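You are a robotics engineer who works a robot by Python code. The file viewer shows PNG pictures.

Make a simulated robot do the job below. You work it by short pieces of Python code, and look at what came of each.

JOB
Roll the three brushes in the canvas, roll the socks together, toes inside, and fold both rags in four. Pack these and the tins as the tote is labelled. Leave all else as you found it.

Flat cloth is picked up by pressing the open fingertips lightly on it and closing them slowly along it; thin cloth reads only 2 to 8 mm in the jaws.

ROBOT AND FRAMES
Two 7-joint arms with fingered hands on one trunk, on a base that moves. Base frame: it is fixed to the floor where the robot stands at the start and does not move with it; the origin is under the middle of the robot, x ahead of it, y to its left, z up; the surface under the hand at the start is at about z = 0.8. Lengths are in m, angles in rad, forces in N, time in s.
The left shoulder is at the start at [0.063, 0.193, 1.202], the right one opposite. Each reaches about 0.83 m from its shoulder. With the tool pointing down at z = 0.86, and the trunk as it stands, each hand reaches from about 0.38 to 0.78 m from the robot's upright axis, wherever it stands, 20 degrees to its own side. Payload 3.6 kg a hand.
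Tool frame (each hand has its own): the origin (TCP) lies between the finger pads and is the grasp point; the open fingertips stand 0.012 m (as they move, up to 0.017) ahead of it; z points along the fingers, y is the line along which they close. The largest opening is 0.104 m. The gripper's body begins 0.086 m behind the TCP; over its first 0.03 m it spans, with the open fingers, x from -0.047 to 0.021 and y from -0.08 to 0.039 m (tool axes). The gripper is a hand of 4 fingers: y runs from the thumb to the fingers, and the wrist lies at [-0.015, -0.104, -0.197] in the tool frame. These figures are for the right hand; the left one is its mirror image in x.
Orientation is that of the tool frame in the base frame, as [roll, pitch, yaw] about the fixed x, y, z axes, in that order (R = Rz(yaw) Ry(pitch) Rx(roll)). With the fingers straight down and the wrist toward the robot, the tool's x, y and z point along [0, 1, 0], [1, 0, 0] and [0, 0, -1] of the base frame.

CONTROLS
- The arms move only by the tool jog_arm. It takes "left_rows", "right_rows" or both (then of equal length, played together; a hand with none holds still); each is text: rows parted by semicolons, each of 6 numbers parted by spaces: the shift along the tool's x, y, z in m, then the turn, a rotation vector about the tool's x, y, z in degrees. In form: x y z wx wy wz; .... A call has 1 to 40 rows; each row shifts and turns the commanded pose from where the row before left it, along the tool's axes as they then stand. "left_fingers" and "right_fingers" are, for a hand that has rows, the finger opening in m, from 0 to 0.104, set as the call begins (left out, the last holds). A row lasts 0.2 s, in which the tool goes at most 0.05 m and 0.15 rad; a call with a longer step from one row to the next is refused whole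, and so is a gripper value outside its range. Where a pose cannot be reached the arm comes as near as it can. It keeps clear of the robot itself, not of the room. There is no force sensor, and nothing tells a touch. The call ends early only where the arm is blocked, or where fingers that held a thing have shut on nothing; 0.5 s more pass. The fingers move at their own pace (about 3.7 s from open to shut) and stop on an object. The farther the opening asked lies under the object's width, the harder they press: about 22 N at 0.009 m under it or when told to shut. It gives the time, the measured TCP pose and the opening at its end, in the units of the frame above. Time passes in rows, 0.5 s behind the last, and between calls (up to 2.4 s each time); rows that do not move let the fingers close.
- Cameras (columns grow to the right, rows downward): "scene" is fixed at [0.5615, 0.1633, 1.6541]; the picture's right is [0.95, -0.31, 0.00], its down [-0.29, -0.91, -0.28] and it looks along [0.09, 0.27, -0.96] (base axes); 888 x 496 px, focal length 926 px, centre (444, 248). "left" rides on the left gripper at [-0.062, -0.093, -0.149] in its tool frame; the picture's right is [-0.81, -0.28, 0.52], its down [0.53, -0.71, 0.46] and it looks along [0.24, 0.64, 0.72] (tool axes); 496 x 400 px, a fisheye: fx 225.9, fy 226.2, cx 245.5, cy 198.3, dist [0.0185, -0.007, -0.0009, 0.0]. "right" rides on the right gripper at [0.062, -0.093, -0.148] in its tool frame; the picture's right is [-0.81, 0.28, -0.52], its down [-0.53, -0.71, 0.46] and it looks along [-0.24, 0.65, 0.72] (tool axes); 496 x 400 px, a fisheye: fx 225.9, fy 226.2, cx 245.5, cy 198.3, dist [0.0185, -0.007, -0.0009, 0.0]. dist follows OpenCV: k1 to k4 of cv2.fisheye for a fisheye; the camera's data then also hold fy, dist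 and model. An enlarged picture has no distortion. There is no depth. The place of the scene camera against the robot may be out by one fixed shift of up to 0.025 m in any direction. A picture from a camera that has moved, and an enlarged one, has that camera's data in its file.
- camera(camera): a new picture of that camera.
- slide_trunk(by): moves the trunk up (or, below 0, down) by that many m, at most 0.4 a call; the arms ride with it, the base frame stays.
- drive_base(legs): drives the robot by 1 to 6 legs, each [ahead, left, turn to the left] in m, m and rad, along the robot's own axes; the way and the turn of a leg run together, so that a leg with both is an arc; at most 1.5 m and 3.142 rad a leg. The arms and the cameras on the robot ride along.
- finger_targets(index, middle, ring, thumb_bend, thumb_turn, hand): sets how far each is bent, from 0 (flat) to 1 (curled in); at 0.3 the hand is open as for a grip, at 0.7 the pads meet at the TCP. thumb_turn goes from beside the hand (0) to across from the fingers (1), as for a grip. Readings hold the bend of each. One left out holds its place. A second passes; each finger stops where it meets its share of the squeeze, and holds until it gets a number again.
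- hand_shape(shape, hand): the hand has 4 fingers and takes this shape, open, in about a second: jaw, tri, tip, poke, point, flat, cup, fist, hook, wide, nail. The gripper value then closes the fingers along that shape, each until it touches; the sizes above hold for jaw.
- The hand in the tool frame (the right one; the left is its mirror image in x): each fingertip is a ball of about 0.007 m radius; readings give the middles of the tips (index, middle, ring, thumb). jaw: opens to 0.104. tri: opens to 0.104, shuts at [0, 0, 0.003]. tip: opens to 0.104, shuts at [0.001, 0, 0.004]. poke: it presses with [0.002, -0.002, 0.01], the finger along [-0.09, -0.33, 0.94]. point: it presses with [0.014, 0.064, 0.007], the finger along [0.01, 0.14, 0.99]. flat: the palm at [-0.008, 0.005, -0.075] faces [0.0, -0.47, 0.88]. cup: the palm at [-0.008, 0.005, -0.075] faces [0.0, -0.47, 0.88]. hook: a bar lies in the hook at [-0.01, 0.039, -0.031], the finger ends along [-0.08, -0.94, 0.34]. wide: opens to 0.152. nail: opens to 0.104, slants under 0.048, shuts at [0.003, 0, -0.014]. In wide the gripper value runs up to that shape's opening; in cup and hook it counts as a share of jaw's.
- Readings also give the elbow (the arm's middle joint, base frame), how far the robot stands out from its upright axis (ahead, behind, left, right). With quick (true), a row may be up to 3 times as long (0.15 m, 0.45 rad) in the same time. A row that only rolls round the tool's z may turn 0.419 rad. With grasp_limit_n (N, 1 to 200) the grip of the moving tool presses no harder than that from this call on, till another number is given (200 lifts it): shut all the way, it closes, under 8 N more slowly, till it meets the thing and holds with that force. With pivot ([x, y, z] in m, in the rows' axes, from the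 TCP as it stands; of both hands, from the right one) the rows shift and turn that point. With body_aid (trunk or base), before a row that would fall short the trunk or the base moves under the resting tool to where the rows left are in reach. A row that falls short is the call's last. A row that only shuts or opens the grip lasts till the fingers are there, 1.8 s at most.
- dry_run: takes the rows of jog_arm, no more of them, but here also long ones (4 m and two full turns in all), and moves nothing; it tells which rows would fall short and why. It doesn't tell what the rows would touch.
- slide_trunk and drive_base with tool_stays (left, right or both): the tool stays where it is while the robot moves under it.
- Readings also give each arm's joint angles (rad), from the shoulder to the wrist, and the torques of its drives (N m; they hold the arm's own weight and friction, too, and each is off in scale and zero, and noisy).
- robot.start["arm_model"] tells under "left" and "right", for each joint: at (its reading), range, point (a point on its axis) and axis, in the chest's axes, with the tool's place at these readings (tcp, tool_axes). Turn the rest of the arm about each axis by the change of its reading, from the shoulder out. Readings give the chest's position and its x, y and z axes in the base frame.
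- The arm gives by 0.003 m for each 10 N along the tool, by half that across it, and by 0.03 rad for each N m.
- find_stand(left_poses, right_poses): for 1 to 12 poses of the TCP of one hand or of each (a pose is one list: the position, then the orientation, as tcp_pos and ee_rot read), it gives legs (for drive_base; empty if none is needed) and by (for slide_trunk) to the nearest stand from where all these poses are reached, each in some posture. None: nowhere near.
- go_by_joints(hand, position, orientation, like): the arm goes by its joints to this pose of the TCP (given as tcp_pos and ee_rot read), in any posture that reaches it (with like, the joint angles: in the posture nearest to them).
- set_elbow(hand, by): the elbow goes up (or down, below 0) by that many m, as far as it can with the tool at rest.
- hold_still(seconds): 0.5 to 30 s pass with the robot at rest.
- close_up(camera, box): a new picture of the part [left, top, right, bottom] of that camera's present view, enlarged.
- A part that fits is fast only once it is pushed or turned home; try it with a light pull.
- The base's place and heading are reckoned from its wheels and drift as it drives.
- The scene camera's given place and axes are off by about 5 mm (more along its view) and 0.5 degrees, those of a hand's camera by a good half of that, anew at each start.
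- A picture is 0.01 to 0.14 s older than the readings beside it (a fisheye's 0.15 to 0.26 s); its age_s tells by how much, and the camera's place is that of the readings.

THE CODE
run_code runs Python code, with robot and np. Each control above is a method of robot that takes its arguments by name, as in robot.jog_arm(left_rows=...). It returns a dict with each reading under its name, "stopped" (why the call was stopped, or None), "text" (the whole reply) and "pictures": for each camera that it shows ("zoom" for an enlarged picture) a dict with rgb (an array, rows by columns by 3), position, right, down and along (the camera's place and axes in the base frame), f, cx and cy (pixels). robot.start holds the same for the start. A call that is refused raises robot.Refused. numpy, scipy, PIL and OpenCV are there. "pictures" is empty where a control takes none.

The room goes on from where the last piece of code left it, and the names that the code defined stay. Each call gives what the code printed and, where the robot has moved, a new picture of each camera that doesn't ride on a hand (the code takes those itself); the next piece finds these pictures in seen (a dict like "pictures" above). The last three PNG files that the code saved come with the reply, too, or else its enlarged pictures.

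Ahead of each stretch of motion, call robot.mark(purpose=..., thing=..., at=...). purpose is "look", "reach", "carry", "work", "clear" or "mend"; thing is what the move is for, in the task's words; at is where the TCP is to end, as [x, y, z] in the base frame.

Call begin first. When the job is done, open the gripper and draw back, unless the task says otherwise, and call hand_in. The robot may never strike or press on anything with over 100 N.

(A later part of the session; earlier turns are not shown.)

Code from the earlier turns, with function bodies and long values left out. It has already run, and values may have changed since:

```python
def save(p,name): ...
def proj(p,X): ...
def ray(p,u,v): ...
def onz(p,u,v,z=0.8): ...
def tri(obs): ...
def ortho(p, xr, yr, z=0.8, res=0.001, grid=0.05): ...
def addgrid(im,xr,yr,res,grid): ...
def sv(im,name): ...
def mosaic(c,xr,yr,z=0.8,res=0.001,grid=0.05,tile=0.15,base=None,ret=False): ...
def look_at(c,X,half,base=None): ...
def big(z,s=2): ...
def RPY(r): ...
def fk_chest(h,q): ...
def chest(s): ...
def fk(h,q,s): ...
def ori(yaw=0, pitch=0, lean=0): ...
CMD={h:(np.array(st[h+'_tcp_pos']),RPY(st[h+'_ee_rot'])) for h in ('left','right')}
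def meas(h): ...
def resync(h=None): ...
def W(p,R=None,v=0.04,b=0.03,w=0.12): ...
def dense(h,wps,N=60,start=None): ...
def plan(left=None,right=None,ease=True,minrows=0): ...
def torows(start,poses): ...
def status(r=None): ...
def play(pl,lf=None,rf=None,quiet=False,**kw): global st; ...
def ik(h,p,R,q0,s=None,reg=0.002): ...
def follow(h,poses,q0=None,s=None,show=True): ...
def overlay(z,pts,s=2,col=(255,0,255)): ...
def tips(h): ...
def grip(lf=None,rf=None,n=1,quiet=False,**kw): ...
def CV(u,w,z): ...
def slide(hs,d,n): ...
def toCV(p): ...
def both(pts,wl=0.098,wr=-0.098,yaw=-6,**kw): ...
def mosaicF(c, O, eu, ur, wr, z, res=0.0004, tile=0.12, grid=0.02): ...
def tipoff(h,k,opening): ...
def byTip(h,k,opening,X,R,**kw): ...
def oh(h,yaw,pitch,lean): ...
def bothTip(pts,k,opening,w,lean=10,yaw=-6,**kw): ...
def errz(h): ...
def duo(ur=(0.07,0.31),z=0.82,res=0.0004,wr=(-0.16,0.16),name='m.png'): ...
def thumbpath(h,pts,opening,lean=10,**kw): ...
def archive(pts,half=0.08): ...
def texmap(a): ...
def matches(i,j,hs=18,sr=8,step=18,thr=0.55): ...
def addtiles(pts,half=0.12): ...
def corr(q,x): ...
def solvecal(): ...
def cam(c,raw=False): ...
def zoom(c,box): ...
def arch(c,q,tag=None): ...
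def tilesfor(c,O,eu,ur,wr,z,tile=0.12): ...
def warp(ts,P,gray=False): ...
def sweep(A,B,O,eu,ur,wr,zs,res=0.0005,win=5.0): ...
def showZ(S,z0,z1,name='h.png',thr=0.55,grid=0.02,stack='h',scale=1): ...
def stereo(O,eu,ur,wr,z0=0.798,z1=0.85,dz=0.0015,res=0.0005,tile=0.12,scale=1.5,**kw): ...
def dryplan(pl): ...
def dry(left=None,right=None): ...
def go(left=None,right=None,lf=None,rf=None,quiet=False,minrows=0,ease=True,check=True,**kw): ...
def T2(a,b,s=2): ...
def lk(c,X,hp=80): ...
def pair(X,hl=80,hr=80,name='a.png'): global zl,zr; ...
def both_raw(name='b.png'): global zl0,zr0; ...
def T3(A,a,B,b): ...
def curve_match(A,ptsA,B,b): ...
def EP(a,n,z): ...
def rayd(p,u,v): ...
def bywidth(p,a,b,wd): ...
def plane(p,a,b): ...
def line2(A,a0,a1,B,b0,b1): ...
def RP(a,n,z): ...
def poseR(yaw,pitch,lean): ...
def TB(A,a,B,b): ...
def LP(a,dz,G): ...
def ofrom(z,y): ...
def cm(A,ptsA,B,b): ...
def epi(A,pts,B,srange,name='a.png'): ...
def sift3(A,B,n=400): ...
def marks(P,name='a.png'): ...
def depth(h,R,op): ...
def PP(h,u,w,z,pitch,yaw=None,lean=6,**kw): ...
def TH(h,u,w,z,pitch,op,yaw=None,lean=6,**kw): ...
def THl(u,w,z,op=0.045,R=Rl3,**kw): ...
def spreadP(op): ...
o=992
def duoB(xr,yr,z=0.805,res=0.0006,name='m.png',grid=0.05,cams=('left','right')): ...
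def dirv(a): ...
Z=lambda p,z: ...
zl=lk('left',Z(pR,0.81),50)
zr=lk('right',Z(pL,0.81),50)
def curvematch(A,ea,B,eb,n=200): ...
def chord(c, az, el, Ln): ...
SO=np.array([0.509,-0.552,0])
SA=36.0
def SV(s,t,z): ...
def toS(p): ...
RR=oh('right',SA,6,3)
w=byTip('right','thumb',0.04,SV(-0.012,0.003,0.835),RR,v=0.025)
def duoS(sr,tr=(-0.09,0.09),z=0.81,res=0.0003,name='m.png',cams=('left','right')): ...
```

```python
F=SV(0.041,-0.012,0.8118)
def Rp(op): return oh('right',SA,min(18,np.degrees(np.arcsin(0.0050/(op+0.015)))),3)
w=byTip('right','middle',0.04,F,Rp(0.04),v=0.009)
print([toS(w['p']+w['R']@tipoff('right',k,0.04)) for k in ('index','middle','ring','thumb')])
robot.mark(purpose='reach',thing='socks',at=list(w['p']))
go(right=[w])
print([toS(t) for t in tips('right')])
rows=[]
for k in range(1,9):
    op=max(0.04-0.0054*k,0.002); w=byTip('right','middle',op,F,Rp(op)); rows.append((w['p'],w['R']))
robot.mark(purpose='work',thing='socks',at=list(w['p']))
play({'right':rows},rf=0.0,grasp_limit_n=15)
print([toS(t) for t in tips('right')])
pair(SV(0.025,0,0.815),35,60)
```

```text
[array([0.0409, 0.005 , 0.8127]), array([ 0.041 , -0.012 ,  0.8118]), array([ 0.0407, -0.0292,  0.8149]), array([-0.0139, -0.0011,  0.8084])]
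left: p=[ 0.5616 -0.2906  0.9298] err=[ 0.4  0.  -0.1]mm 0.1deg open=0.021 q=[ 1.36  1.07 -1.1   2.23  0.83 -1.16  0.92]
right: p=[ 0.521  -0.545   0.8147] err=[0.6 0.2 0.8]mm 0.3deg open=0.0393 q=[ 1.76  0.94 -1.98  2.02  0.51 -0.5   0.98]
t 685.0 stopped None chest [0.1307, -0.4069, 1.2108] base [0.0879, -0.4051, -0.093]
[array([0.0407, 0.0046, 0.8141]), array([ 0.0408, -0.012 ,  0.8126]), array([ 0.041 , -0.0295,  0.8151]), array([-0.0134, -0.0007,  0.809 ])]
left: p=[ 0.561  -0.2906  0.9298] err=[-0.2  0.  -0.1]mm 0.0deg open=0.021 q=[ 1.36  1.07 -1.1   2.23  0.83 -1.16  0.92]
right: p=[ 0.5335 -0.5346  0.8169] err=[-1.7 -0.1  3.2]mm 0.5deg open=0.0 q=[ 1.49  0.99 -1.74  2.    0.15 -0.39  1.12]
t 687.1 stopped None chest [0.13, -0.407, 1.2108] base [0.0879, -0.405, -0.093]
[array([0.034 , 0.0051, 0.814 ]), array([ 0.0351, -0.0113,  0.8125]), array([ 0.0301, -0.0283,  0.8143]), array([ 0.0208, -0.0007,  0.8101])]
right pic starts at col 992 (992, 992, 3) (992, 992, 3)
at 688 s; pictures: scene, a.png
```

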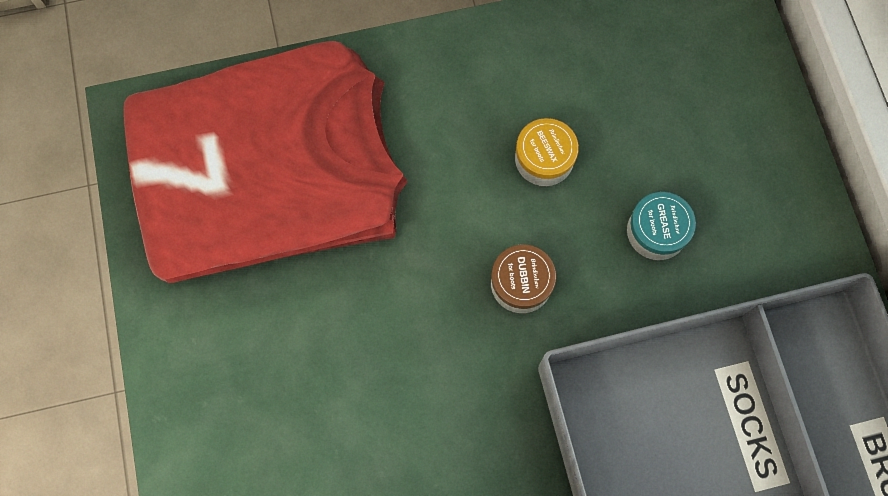

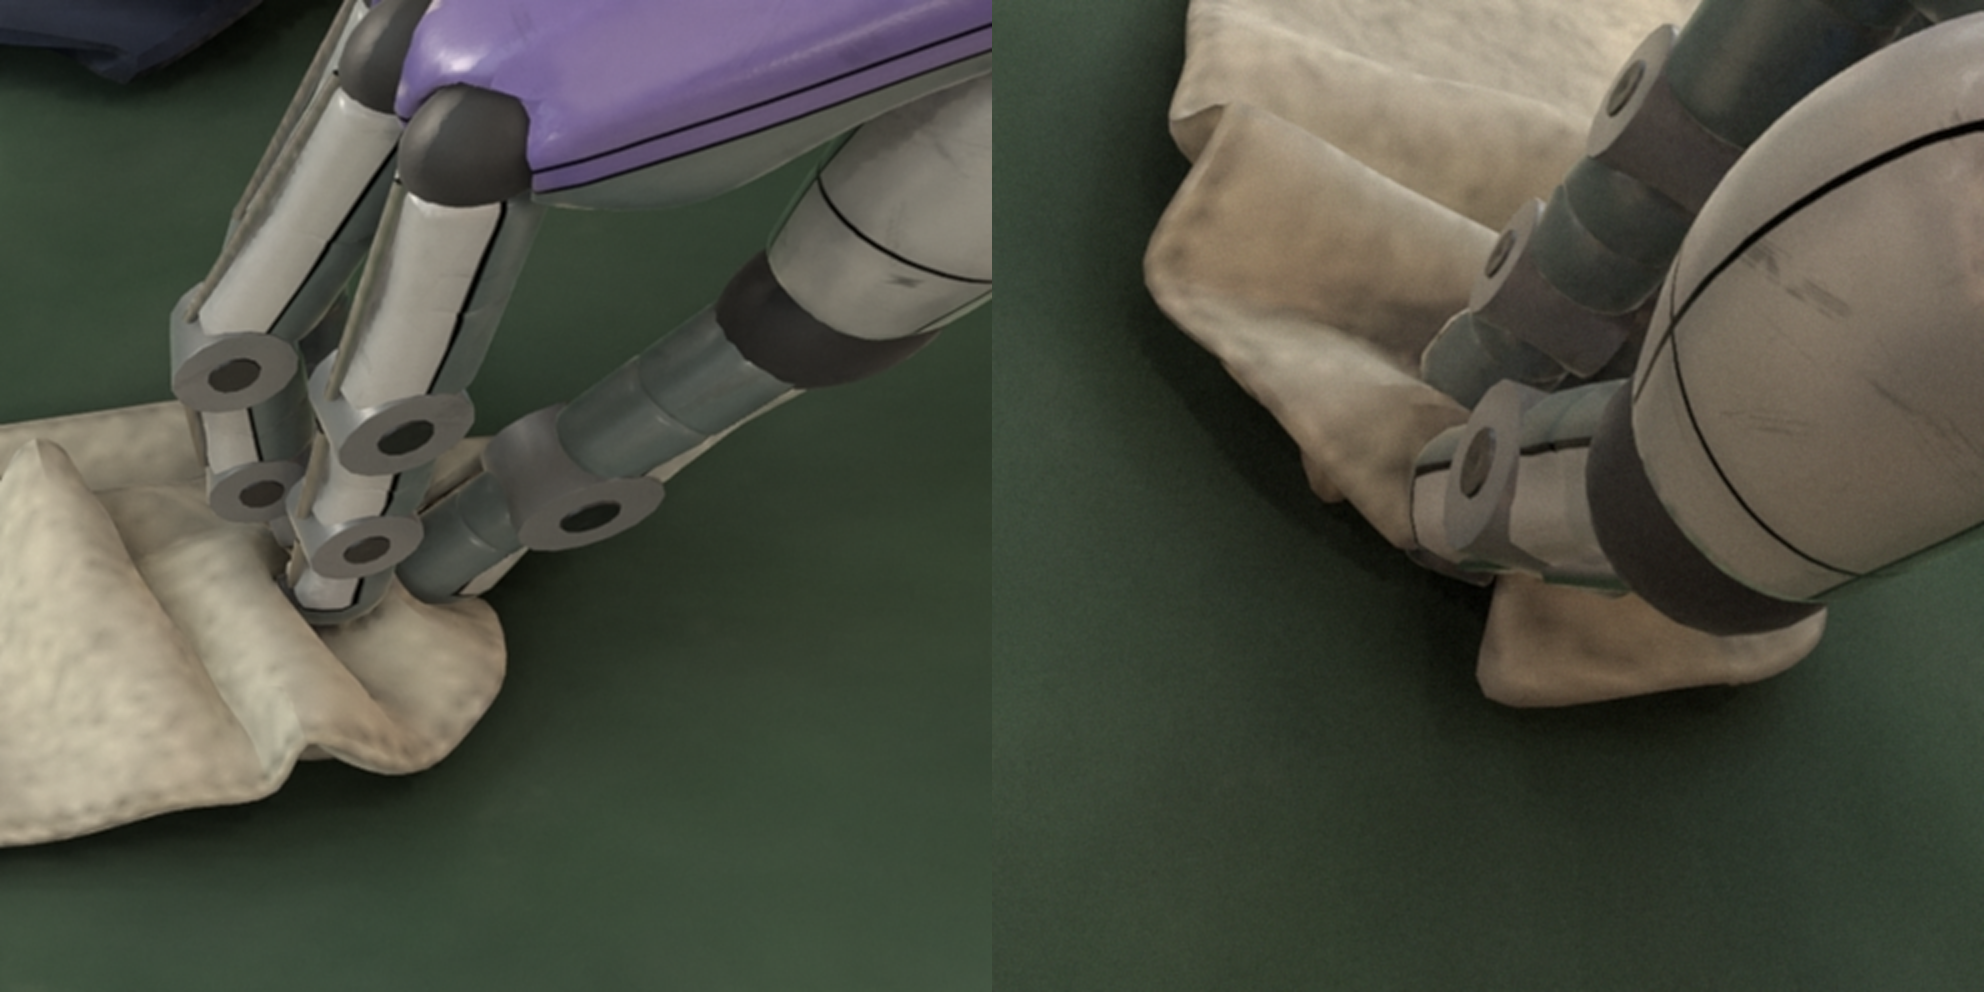

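```python
p,R=CMD['right']
robot.mark(purpose='work',thing='socks',at=list(p+[0,0,0.035]))
try: go(right=[W(p+np.array([0,0,0.036])-0.012*dirv(SA),oh('right',SA,18,3),v=0.012)])
except RuntimeError as e: print(e)
pair(SV(0.025,0,0.825),40,70)
```

```text
left: p=[ 0.5616 -0.2906  0.9297] err=[ 0.4  0.  -0.2]mm 0.1deg open=0.021 q=[ 1.36  1.07 -1.1   2.23  0.83 -1.16  0.92]
right: p=[ 0.5253 -0.5415  0.8497] err=[-0.2  0.   0. ]mm 0.4deg open=0.0 q=[ 1.56  1.07 -1.75  2.11  0.22 -0.42  1.08]
t 689.0 stopped None chest [0.1307, -0.4069, 1.2108] base [0.0879, -0.4051, -0.093]
right pic starts at col 992 (992, 992, 3) (992, 992, 3)
at 689 s; pictures: scene, a.png
```

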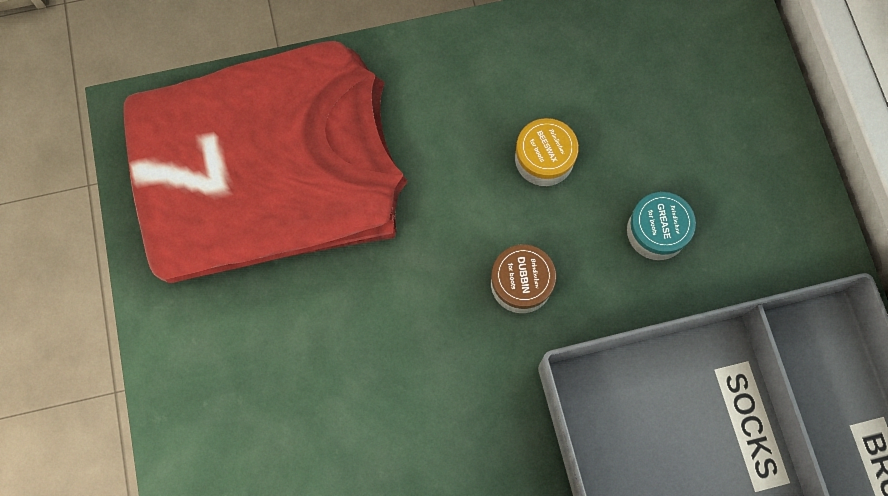

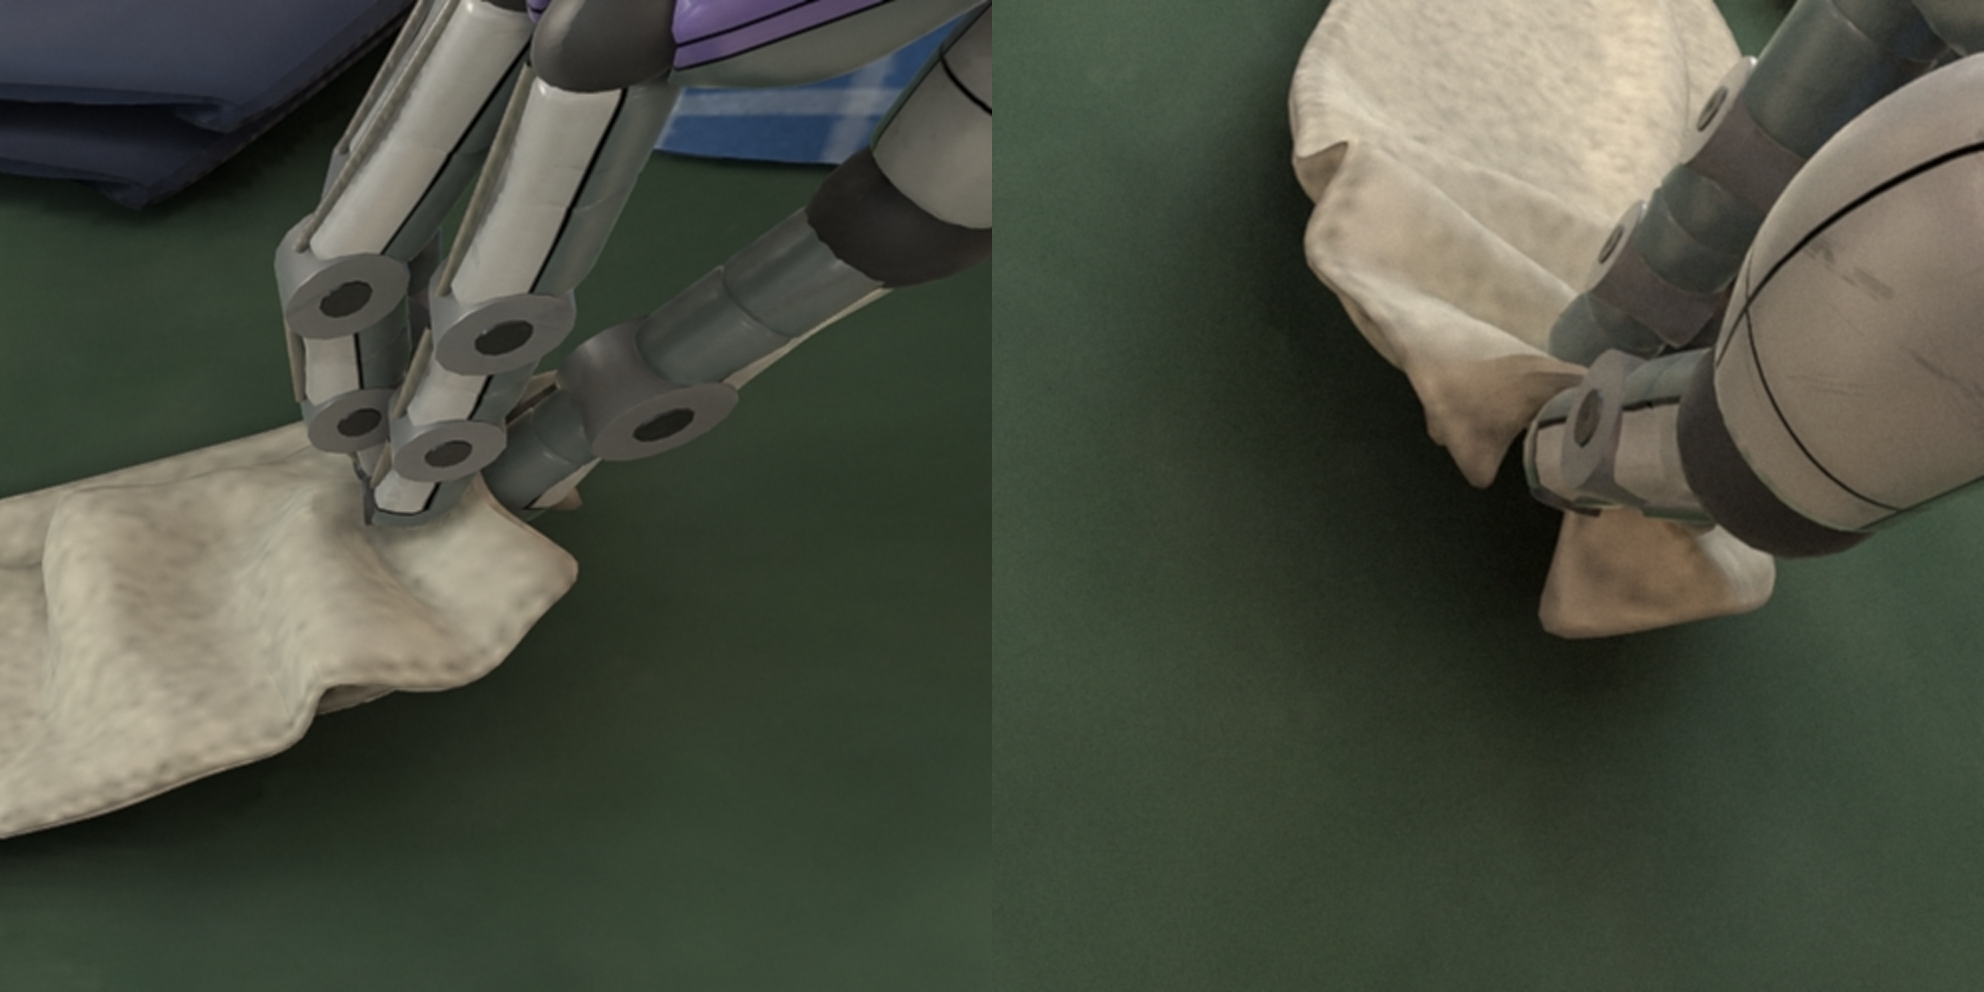

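```python
robot.mark(purpose='work',thing='socks',at=list(SV(-0.035,0,0.872)))
try: go(right=[W(SV(-0.015,-0.002,0.862),oh('right',SA,12,3),v=0.016),W(SV(-0.035,0.0,0.872),oh('right',SA,0,3),v=0.016)])
except RuntimeError as e: print(e)
pair(SV(0.01,0,0.83),55,90)
duoS((-0.08,0.22),tr=(-0.12,0.12),res=0.0004)
```

```text
left: p=[ 0.5616 -0.2907  0.9297] err=[ 0.4 -0.1 -0.2]mm 0.1deg open=0.021 q=[ 1.36  1.07 -1.1   2.23  0.83 -1.16  0.92]
right: p=[ 0.4804 -0.573   0.8724] err=[-0.3 -0.4  0.4]mm 0.2deg open=0.0 q=[ 1.99  1.09 -2.06  2.24  0.8  -0.63  0.79]
t 690.5 stopped None chest [0.1306, -0.407, 1.2111] base [0.0879, -0.4051, -0.093]
right pic starts at col 992 (992, 992, 3) (992, 992, 3)
at 691 s; pictures: scene, a.png, m.png
```

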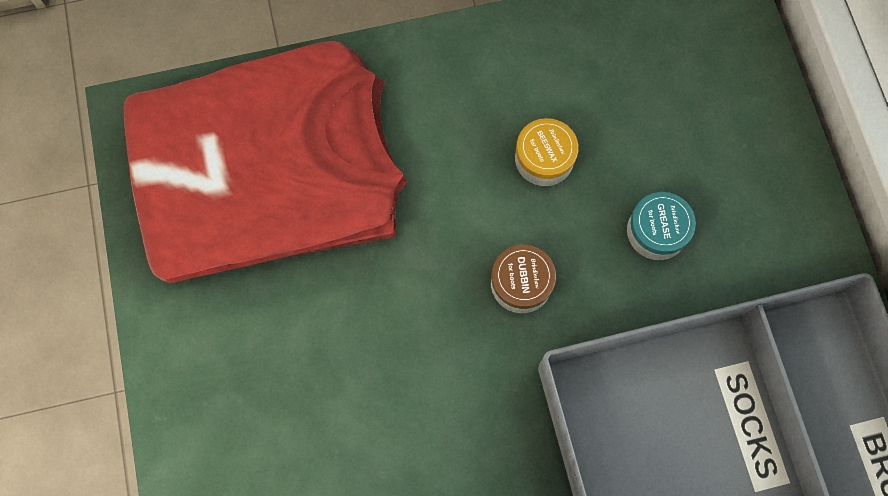

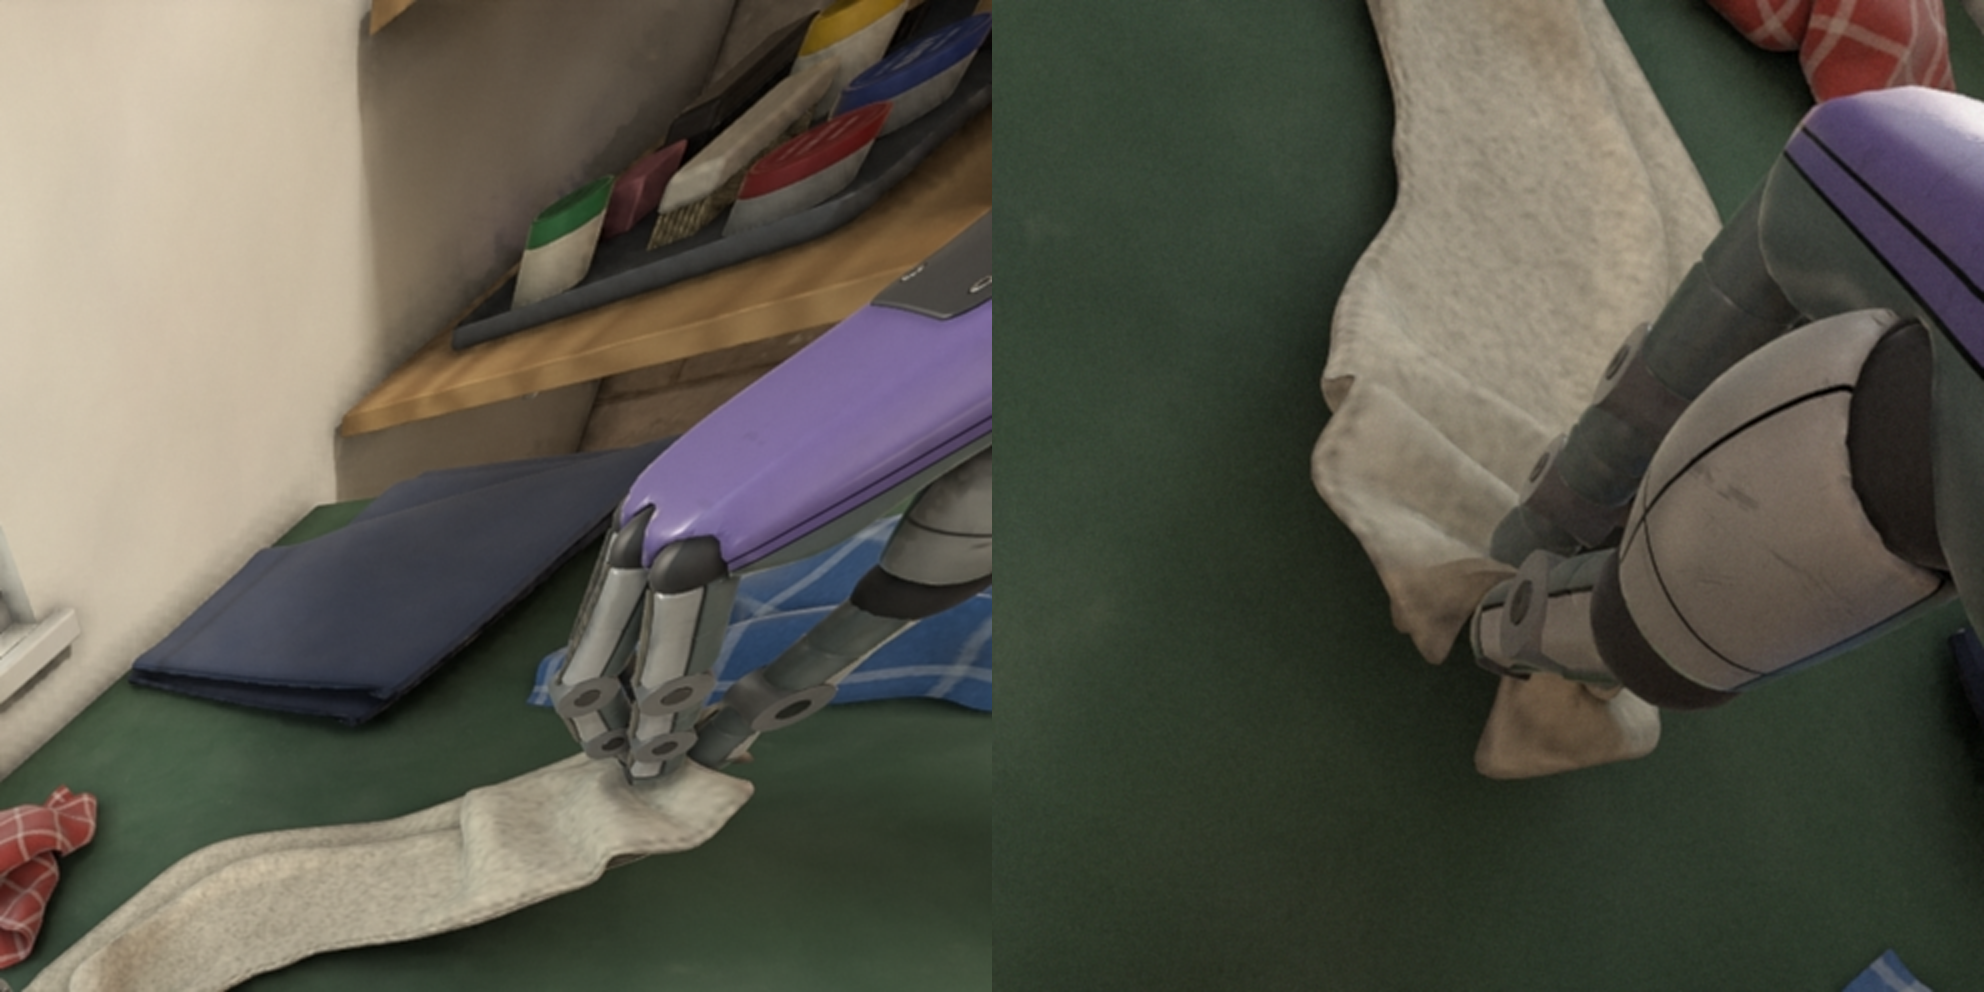

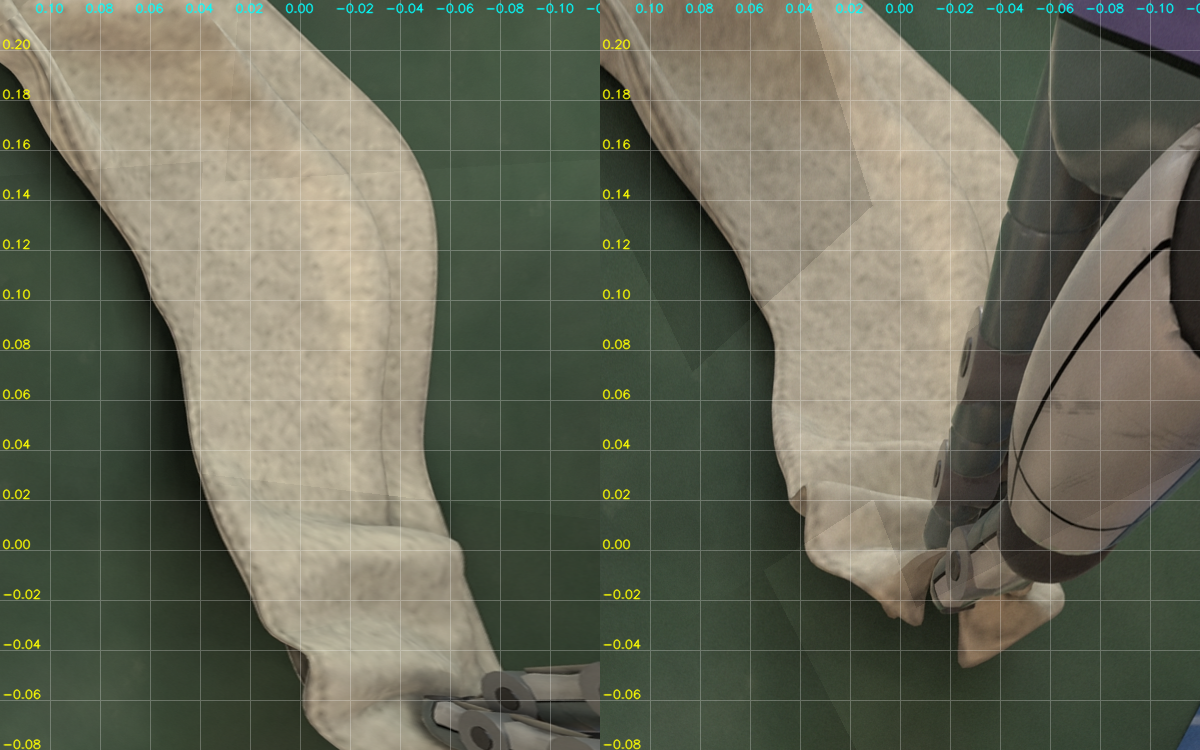

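```python
robot.mark(purpose='work',thing='socks',at=list(SV(0.045,0,0.842)))
try: go(right=[W(SV(-0.025,0.001,0.868),oh('right',SA,-28,3),v=0.016),W(SV(0.005,0.002,0.858),oh('right',SA,-52,3),v=0.016),W(SV(0.042,0.003,0.843),oh('right',SA,-64,3),v=0.014)])
except RuntimeError as e: print(e)
pair(SV(0.02,0,0.825),42,90)
```

```text
left: p=[ 0.5616 -0.2908  0.9298] err=[ 0.4 -0.2 -0.1]mm 0.1deg open=0.021 q=[ 1.36  1.07 -1.1   2.23  0.83 -1.16  0.92]
right: p=[ 0.541  -0.525   0.8435] err=[-0.2 -0.1  0.5]mm 0.4deg open=0.0 q=[ 1.86  0.01 -2.07  0.79  1.89 -1.58  0.06]
t 693.7 stopped None chest [0.1305, -0.4069, 1.2113] base [0.0879, -0.405, -0.093]
right pic starts at col 992 (992, 992, 3) (992, 992, 3)
at 694 s; pictures: scene, a.png
```

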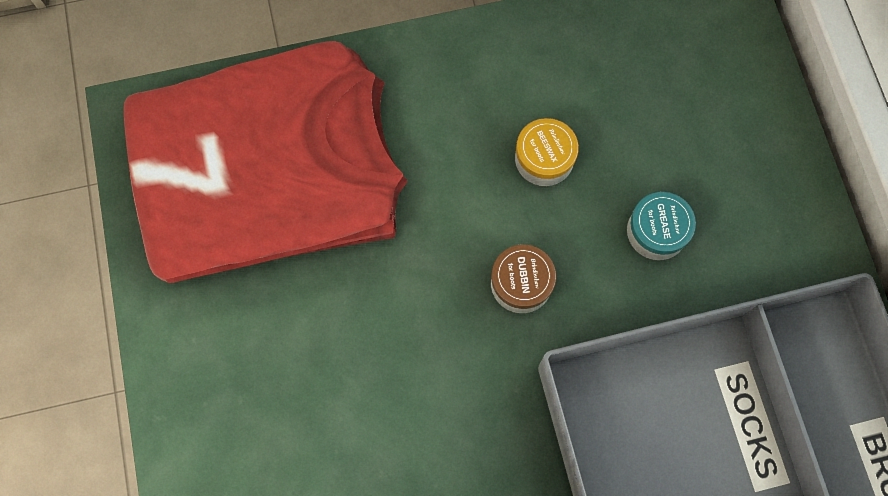

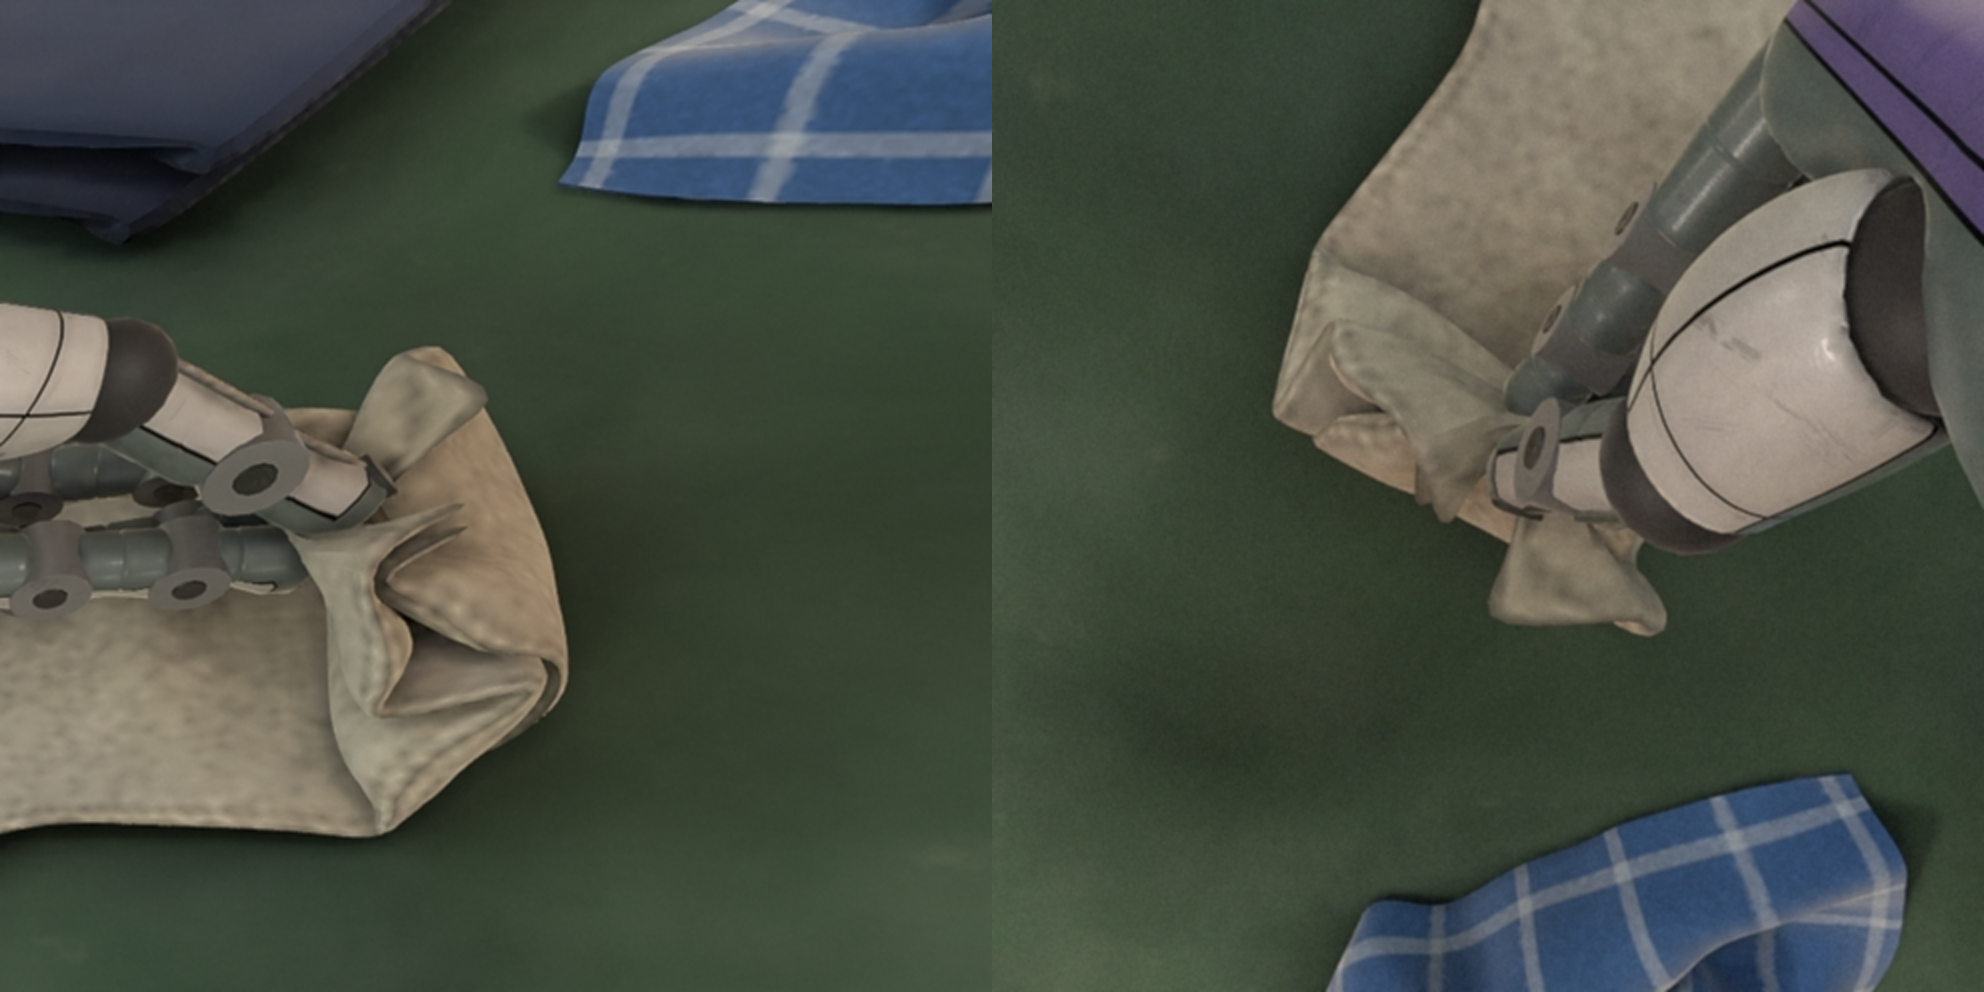

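```python
robot.mark(purpose='work',thing='socks',at=list(SV(0.056,0.003,0.840)))
try:
    go(right=[W(SV(0.056,0.003,0.840),oh('right',SA,-60,3),v=0.008)],quiet=True)
    go(right=[W(SV(0.057,0.003,0.842),oh('right',SA,-58,3),v=0.008)],rf=0.012,minrows=2,quiet=True)
except RuntimeError as e: print(e)
robot.mark(purpose='reach',thing='socks',at=list(SV(0.035,0.003,0.885)))
go(right=[W(SV(0.078,0.003,0.846),oh('right',SA,-54,3),v=0.012,b=0.01),W(SV(0.075,0.003,0.875),oh('right',SA,-25,3),v=0.02,w=0.14),W(SV(0.035,0.003,0.885),oh('right',SA,20,3),v=0.02,w=0.14)])
pair(SV(0.03,0,0.825),40,70)
```

```text
left: p=[ 0.5617 -0.2904  0.9297] err=[ 0.5  0.2 -0.2]mm 0.1deg open=0.021 q=[ 1.36  1.07 -1.1   2.23  0.83 -1.16  0.92]
right: p=[ 0.5359 -0.5289  0.8857] err=[0.3 0.1 0.7]mm 0.3deg open=0.0143 q=[ 1.68  1.06 -1.8   2.16  0.24 -0.45  1.13]
t 698.6 stopped None chest [0.1306, -0.4068, 1.2115] base [0.0879, -0.405, -0.093]
right pic starts at col 992 (992, 992, 3) (992, 992, 3)
at 699 s; pictures: scene, a.png
```

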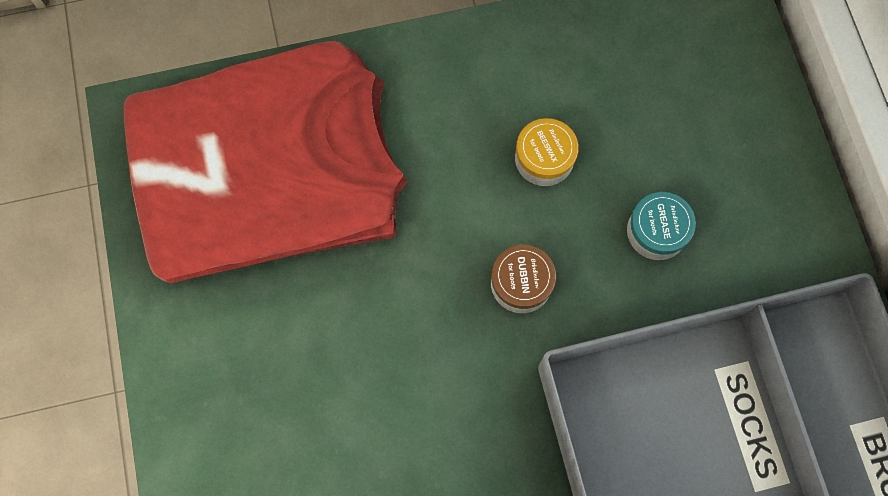

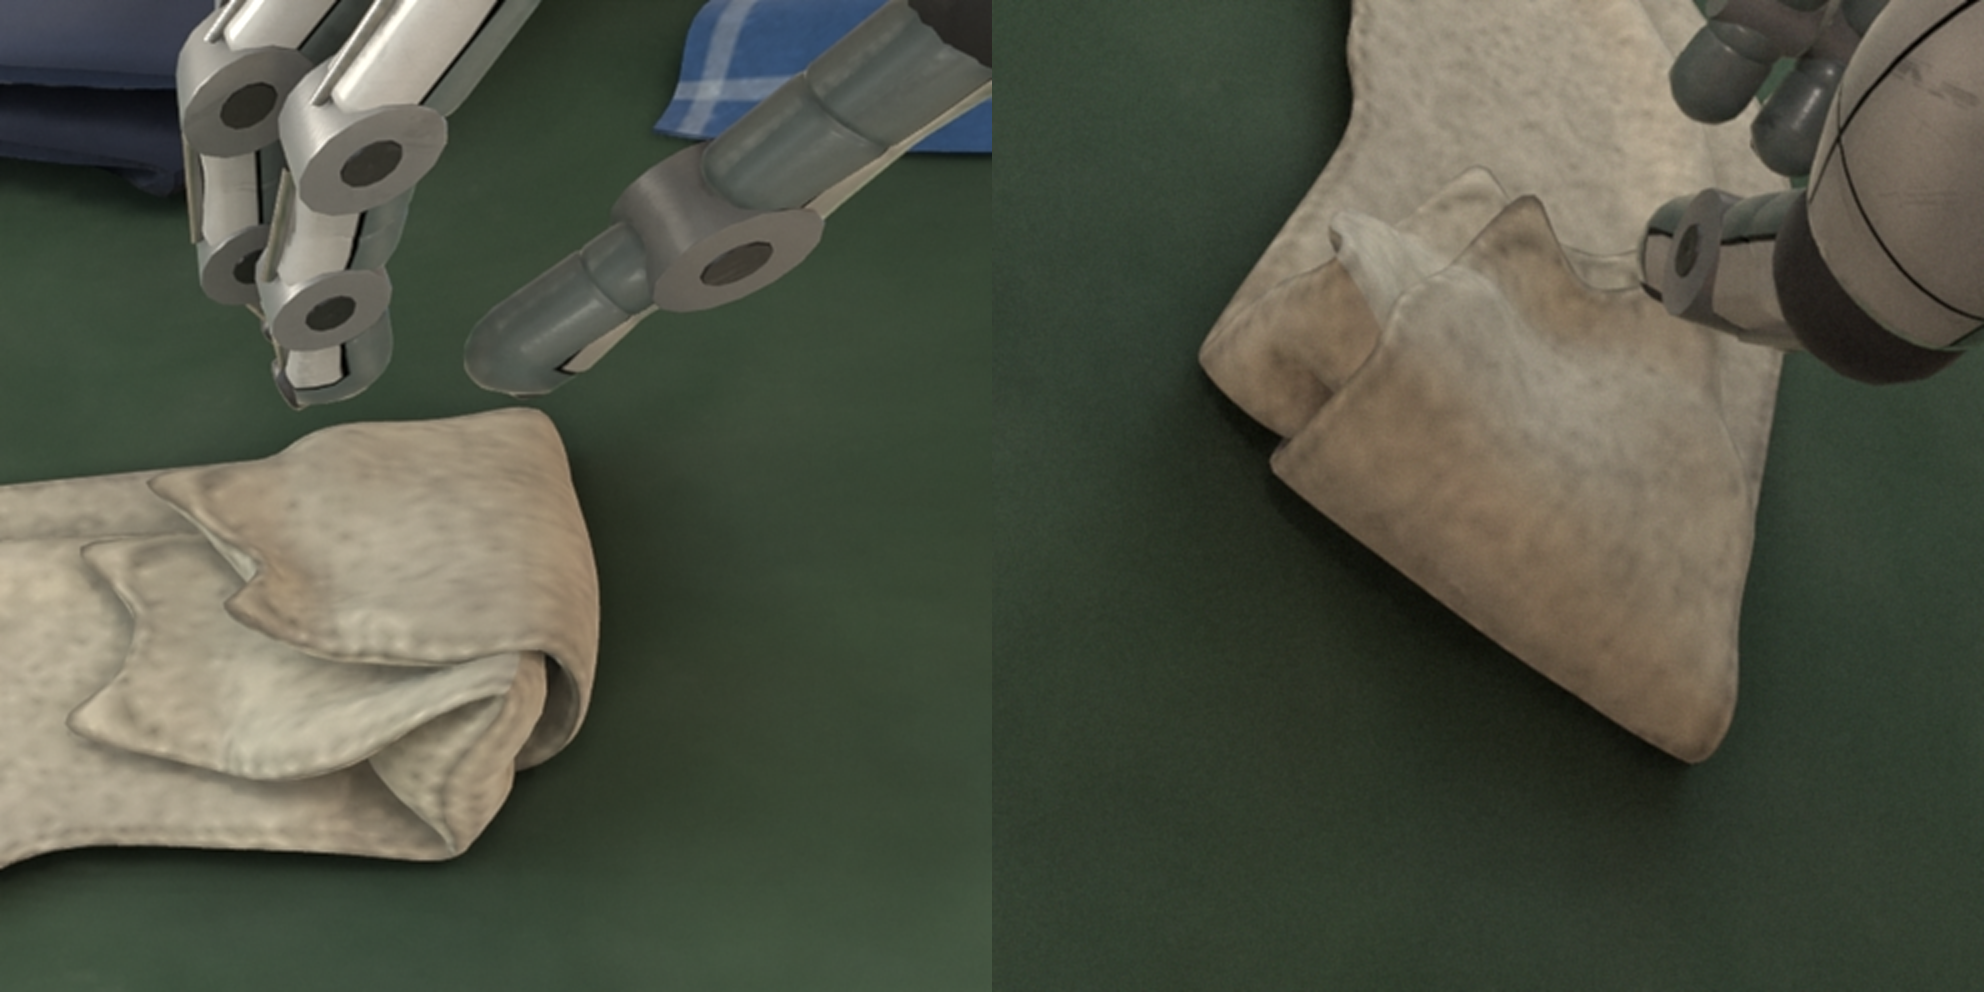

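```python
def TS(a,b): 
    X,e=TB(zl,a,zr,(b[0]-o,b[1])); return toS(X),float(np.max(e))
print('lower sock left ear',TS((226,603),(1530,197)))
print('upper sock left ear',TS((68,720),(1478,167)))
print('upper fold left bottom',TS((460,855),(1200,355)))
print('lower fold left',TS((583,700),(1272,462)))
duoS((-0.04,0.20),tr=(-0.10,0.10),z=0.82,res=0.0003)
```

```text
lower sock left ear (array([0.0581, 0.0171, 0.8395]), 0.0002)
upper sock left ear (array([0.0826, 0.0238, 0.8156]), 0.0007)
upper fold left bottom (array([0.023 , 0.0541, 0.8063]), 0.0011)
lower fold left (array([0.0055, 0.0347, 0.8205]), 0.0024)
at 699 s; pictures: m.png
```

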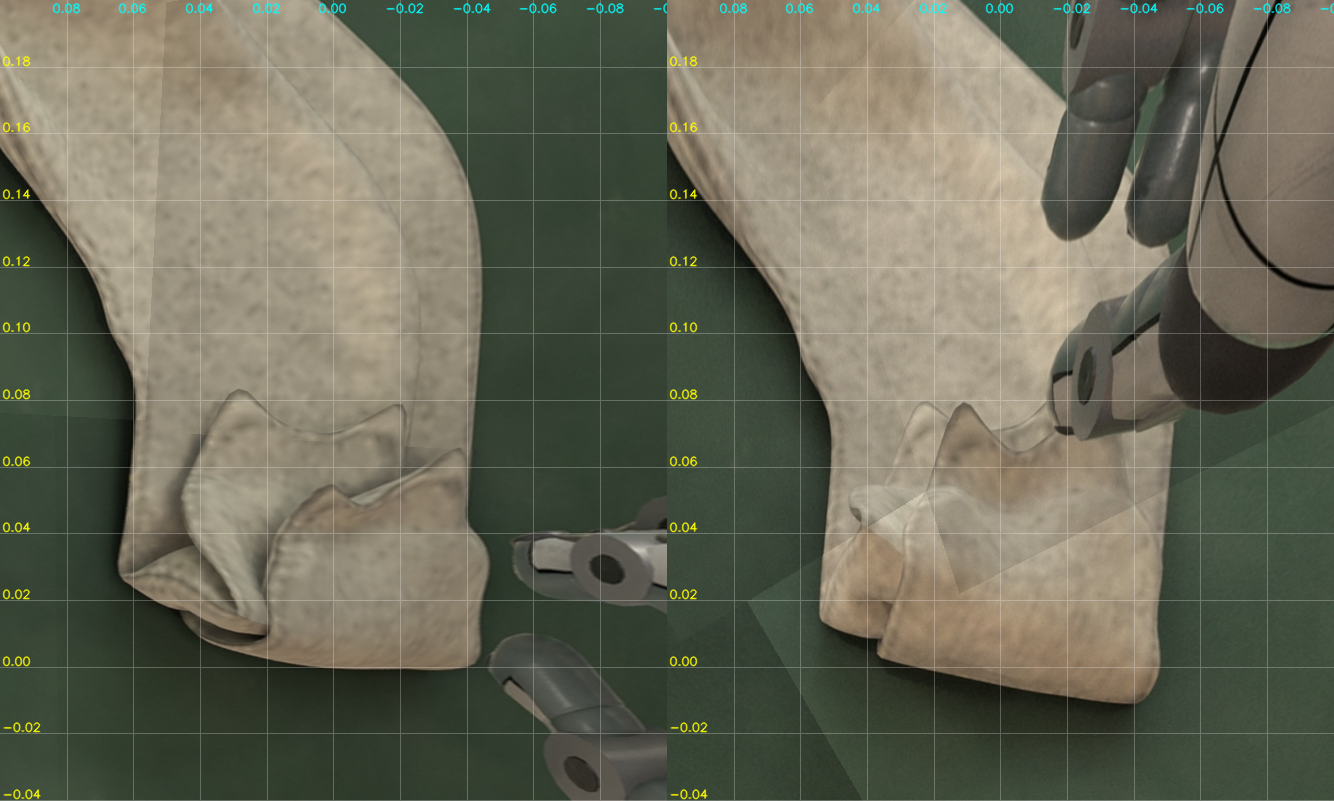

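```python
def SP(s,t,z,pitch,yaw=None,lean=3,**kw):
    R=oh('right',SA if yaw is None else yaw,pitch,lean); return W(SV(s,t,z)-R[:,2]*0.0035,R,**kw)
RA=oh('right',SA-2,25,3)
wA=byTip('right','thumb',0.075,SV(-0.015,0.006,0.811),RA,v=0.014)
wA0=byTip('right','thumb',0.075,SV(-0.022,0.006,0.845),RA,v=0.02)
robot.mark(purpose='reach',thing='socks',at=list(wA['p']))
go(right=[wA0,wA],rf=0.075,quiet=True)
print([toS(t) for t in tips('right')])
robot.mark(purpose='work',thing='socks',at=list(SV(0.027,0.006,0.83)))
go(right=[SP(0.027,0.006,0.828,10,SA-1,v=0.004,w=0.035)],rf=0.030,ease=False,minrows=8,grasp_limit_n=15)
print([toS(t) for t in tips('right')])
pair(SV(0.03,0,0.825),40,70)
```

```text
[array([0.0657, 0.0098, 0.8485]), array([ 0.0664, -0.0074,  0.8477]), array([ 0.0649, -0.0238,  0.8505]), array([-0.0148,  0.0065,  0.8118])]
left: p=[ 0.5616 -0.2907  0.9297] err=[ 0.4 -0.1 -0.2]mm 0.1deg open=0.021 q=[ 1.36  1.07 -1.1   2.23  0.83 -1.16  0.92]
right: p=[ 0.5261 -0.5318  0.8315] err=[-0.8 -0.   0.1]mm 0.2deg open=0.0223 q=[ 1.71  0.96 -1.91  2.07  0.36 -0.52  1.09]
t 702.2 stopped None chest [0.1306, -0.4069, 1.2112] base [0.0879, -0.405, -0.093]
[array([0.0435, 0.0117, 0.8307]), array([ 0.0431, -0.0046,  0.8305]), array([ 0.0379, -0.0212,  0.8323]), array([0.0078, 0.0066, 0.8266])]
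right pic starts at col 992 (992, 992, 3) (992, 992, 3)
at 702 s; pictures: scene, a.png
```

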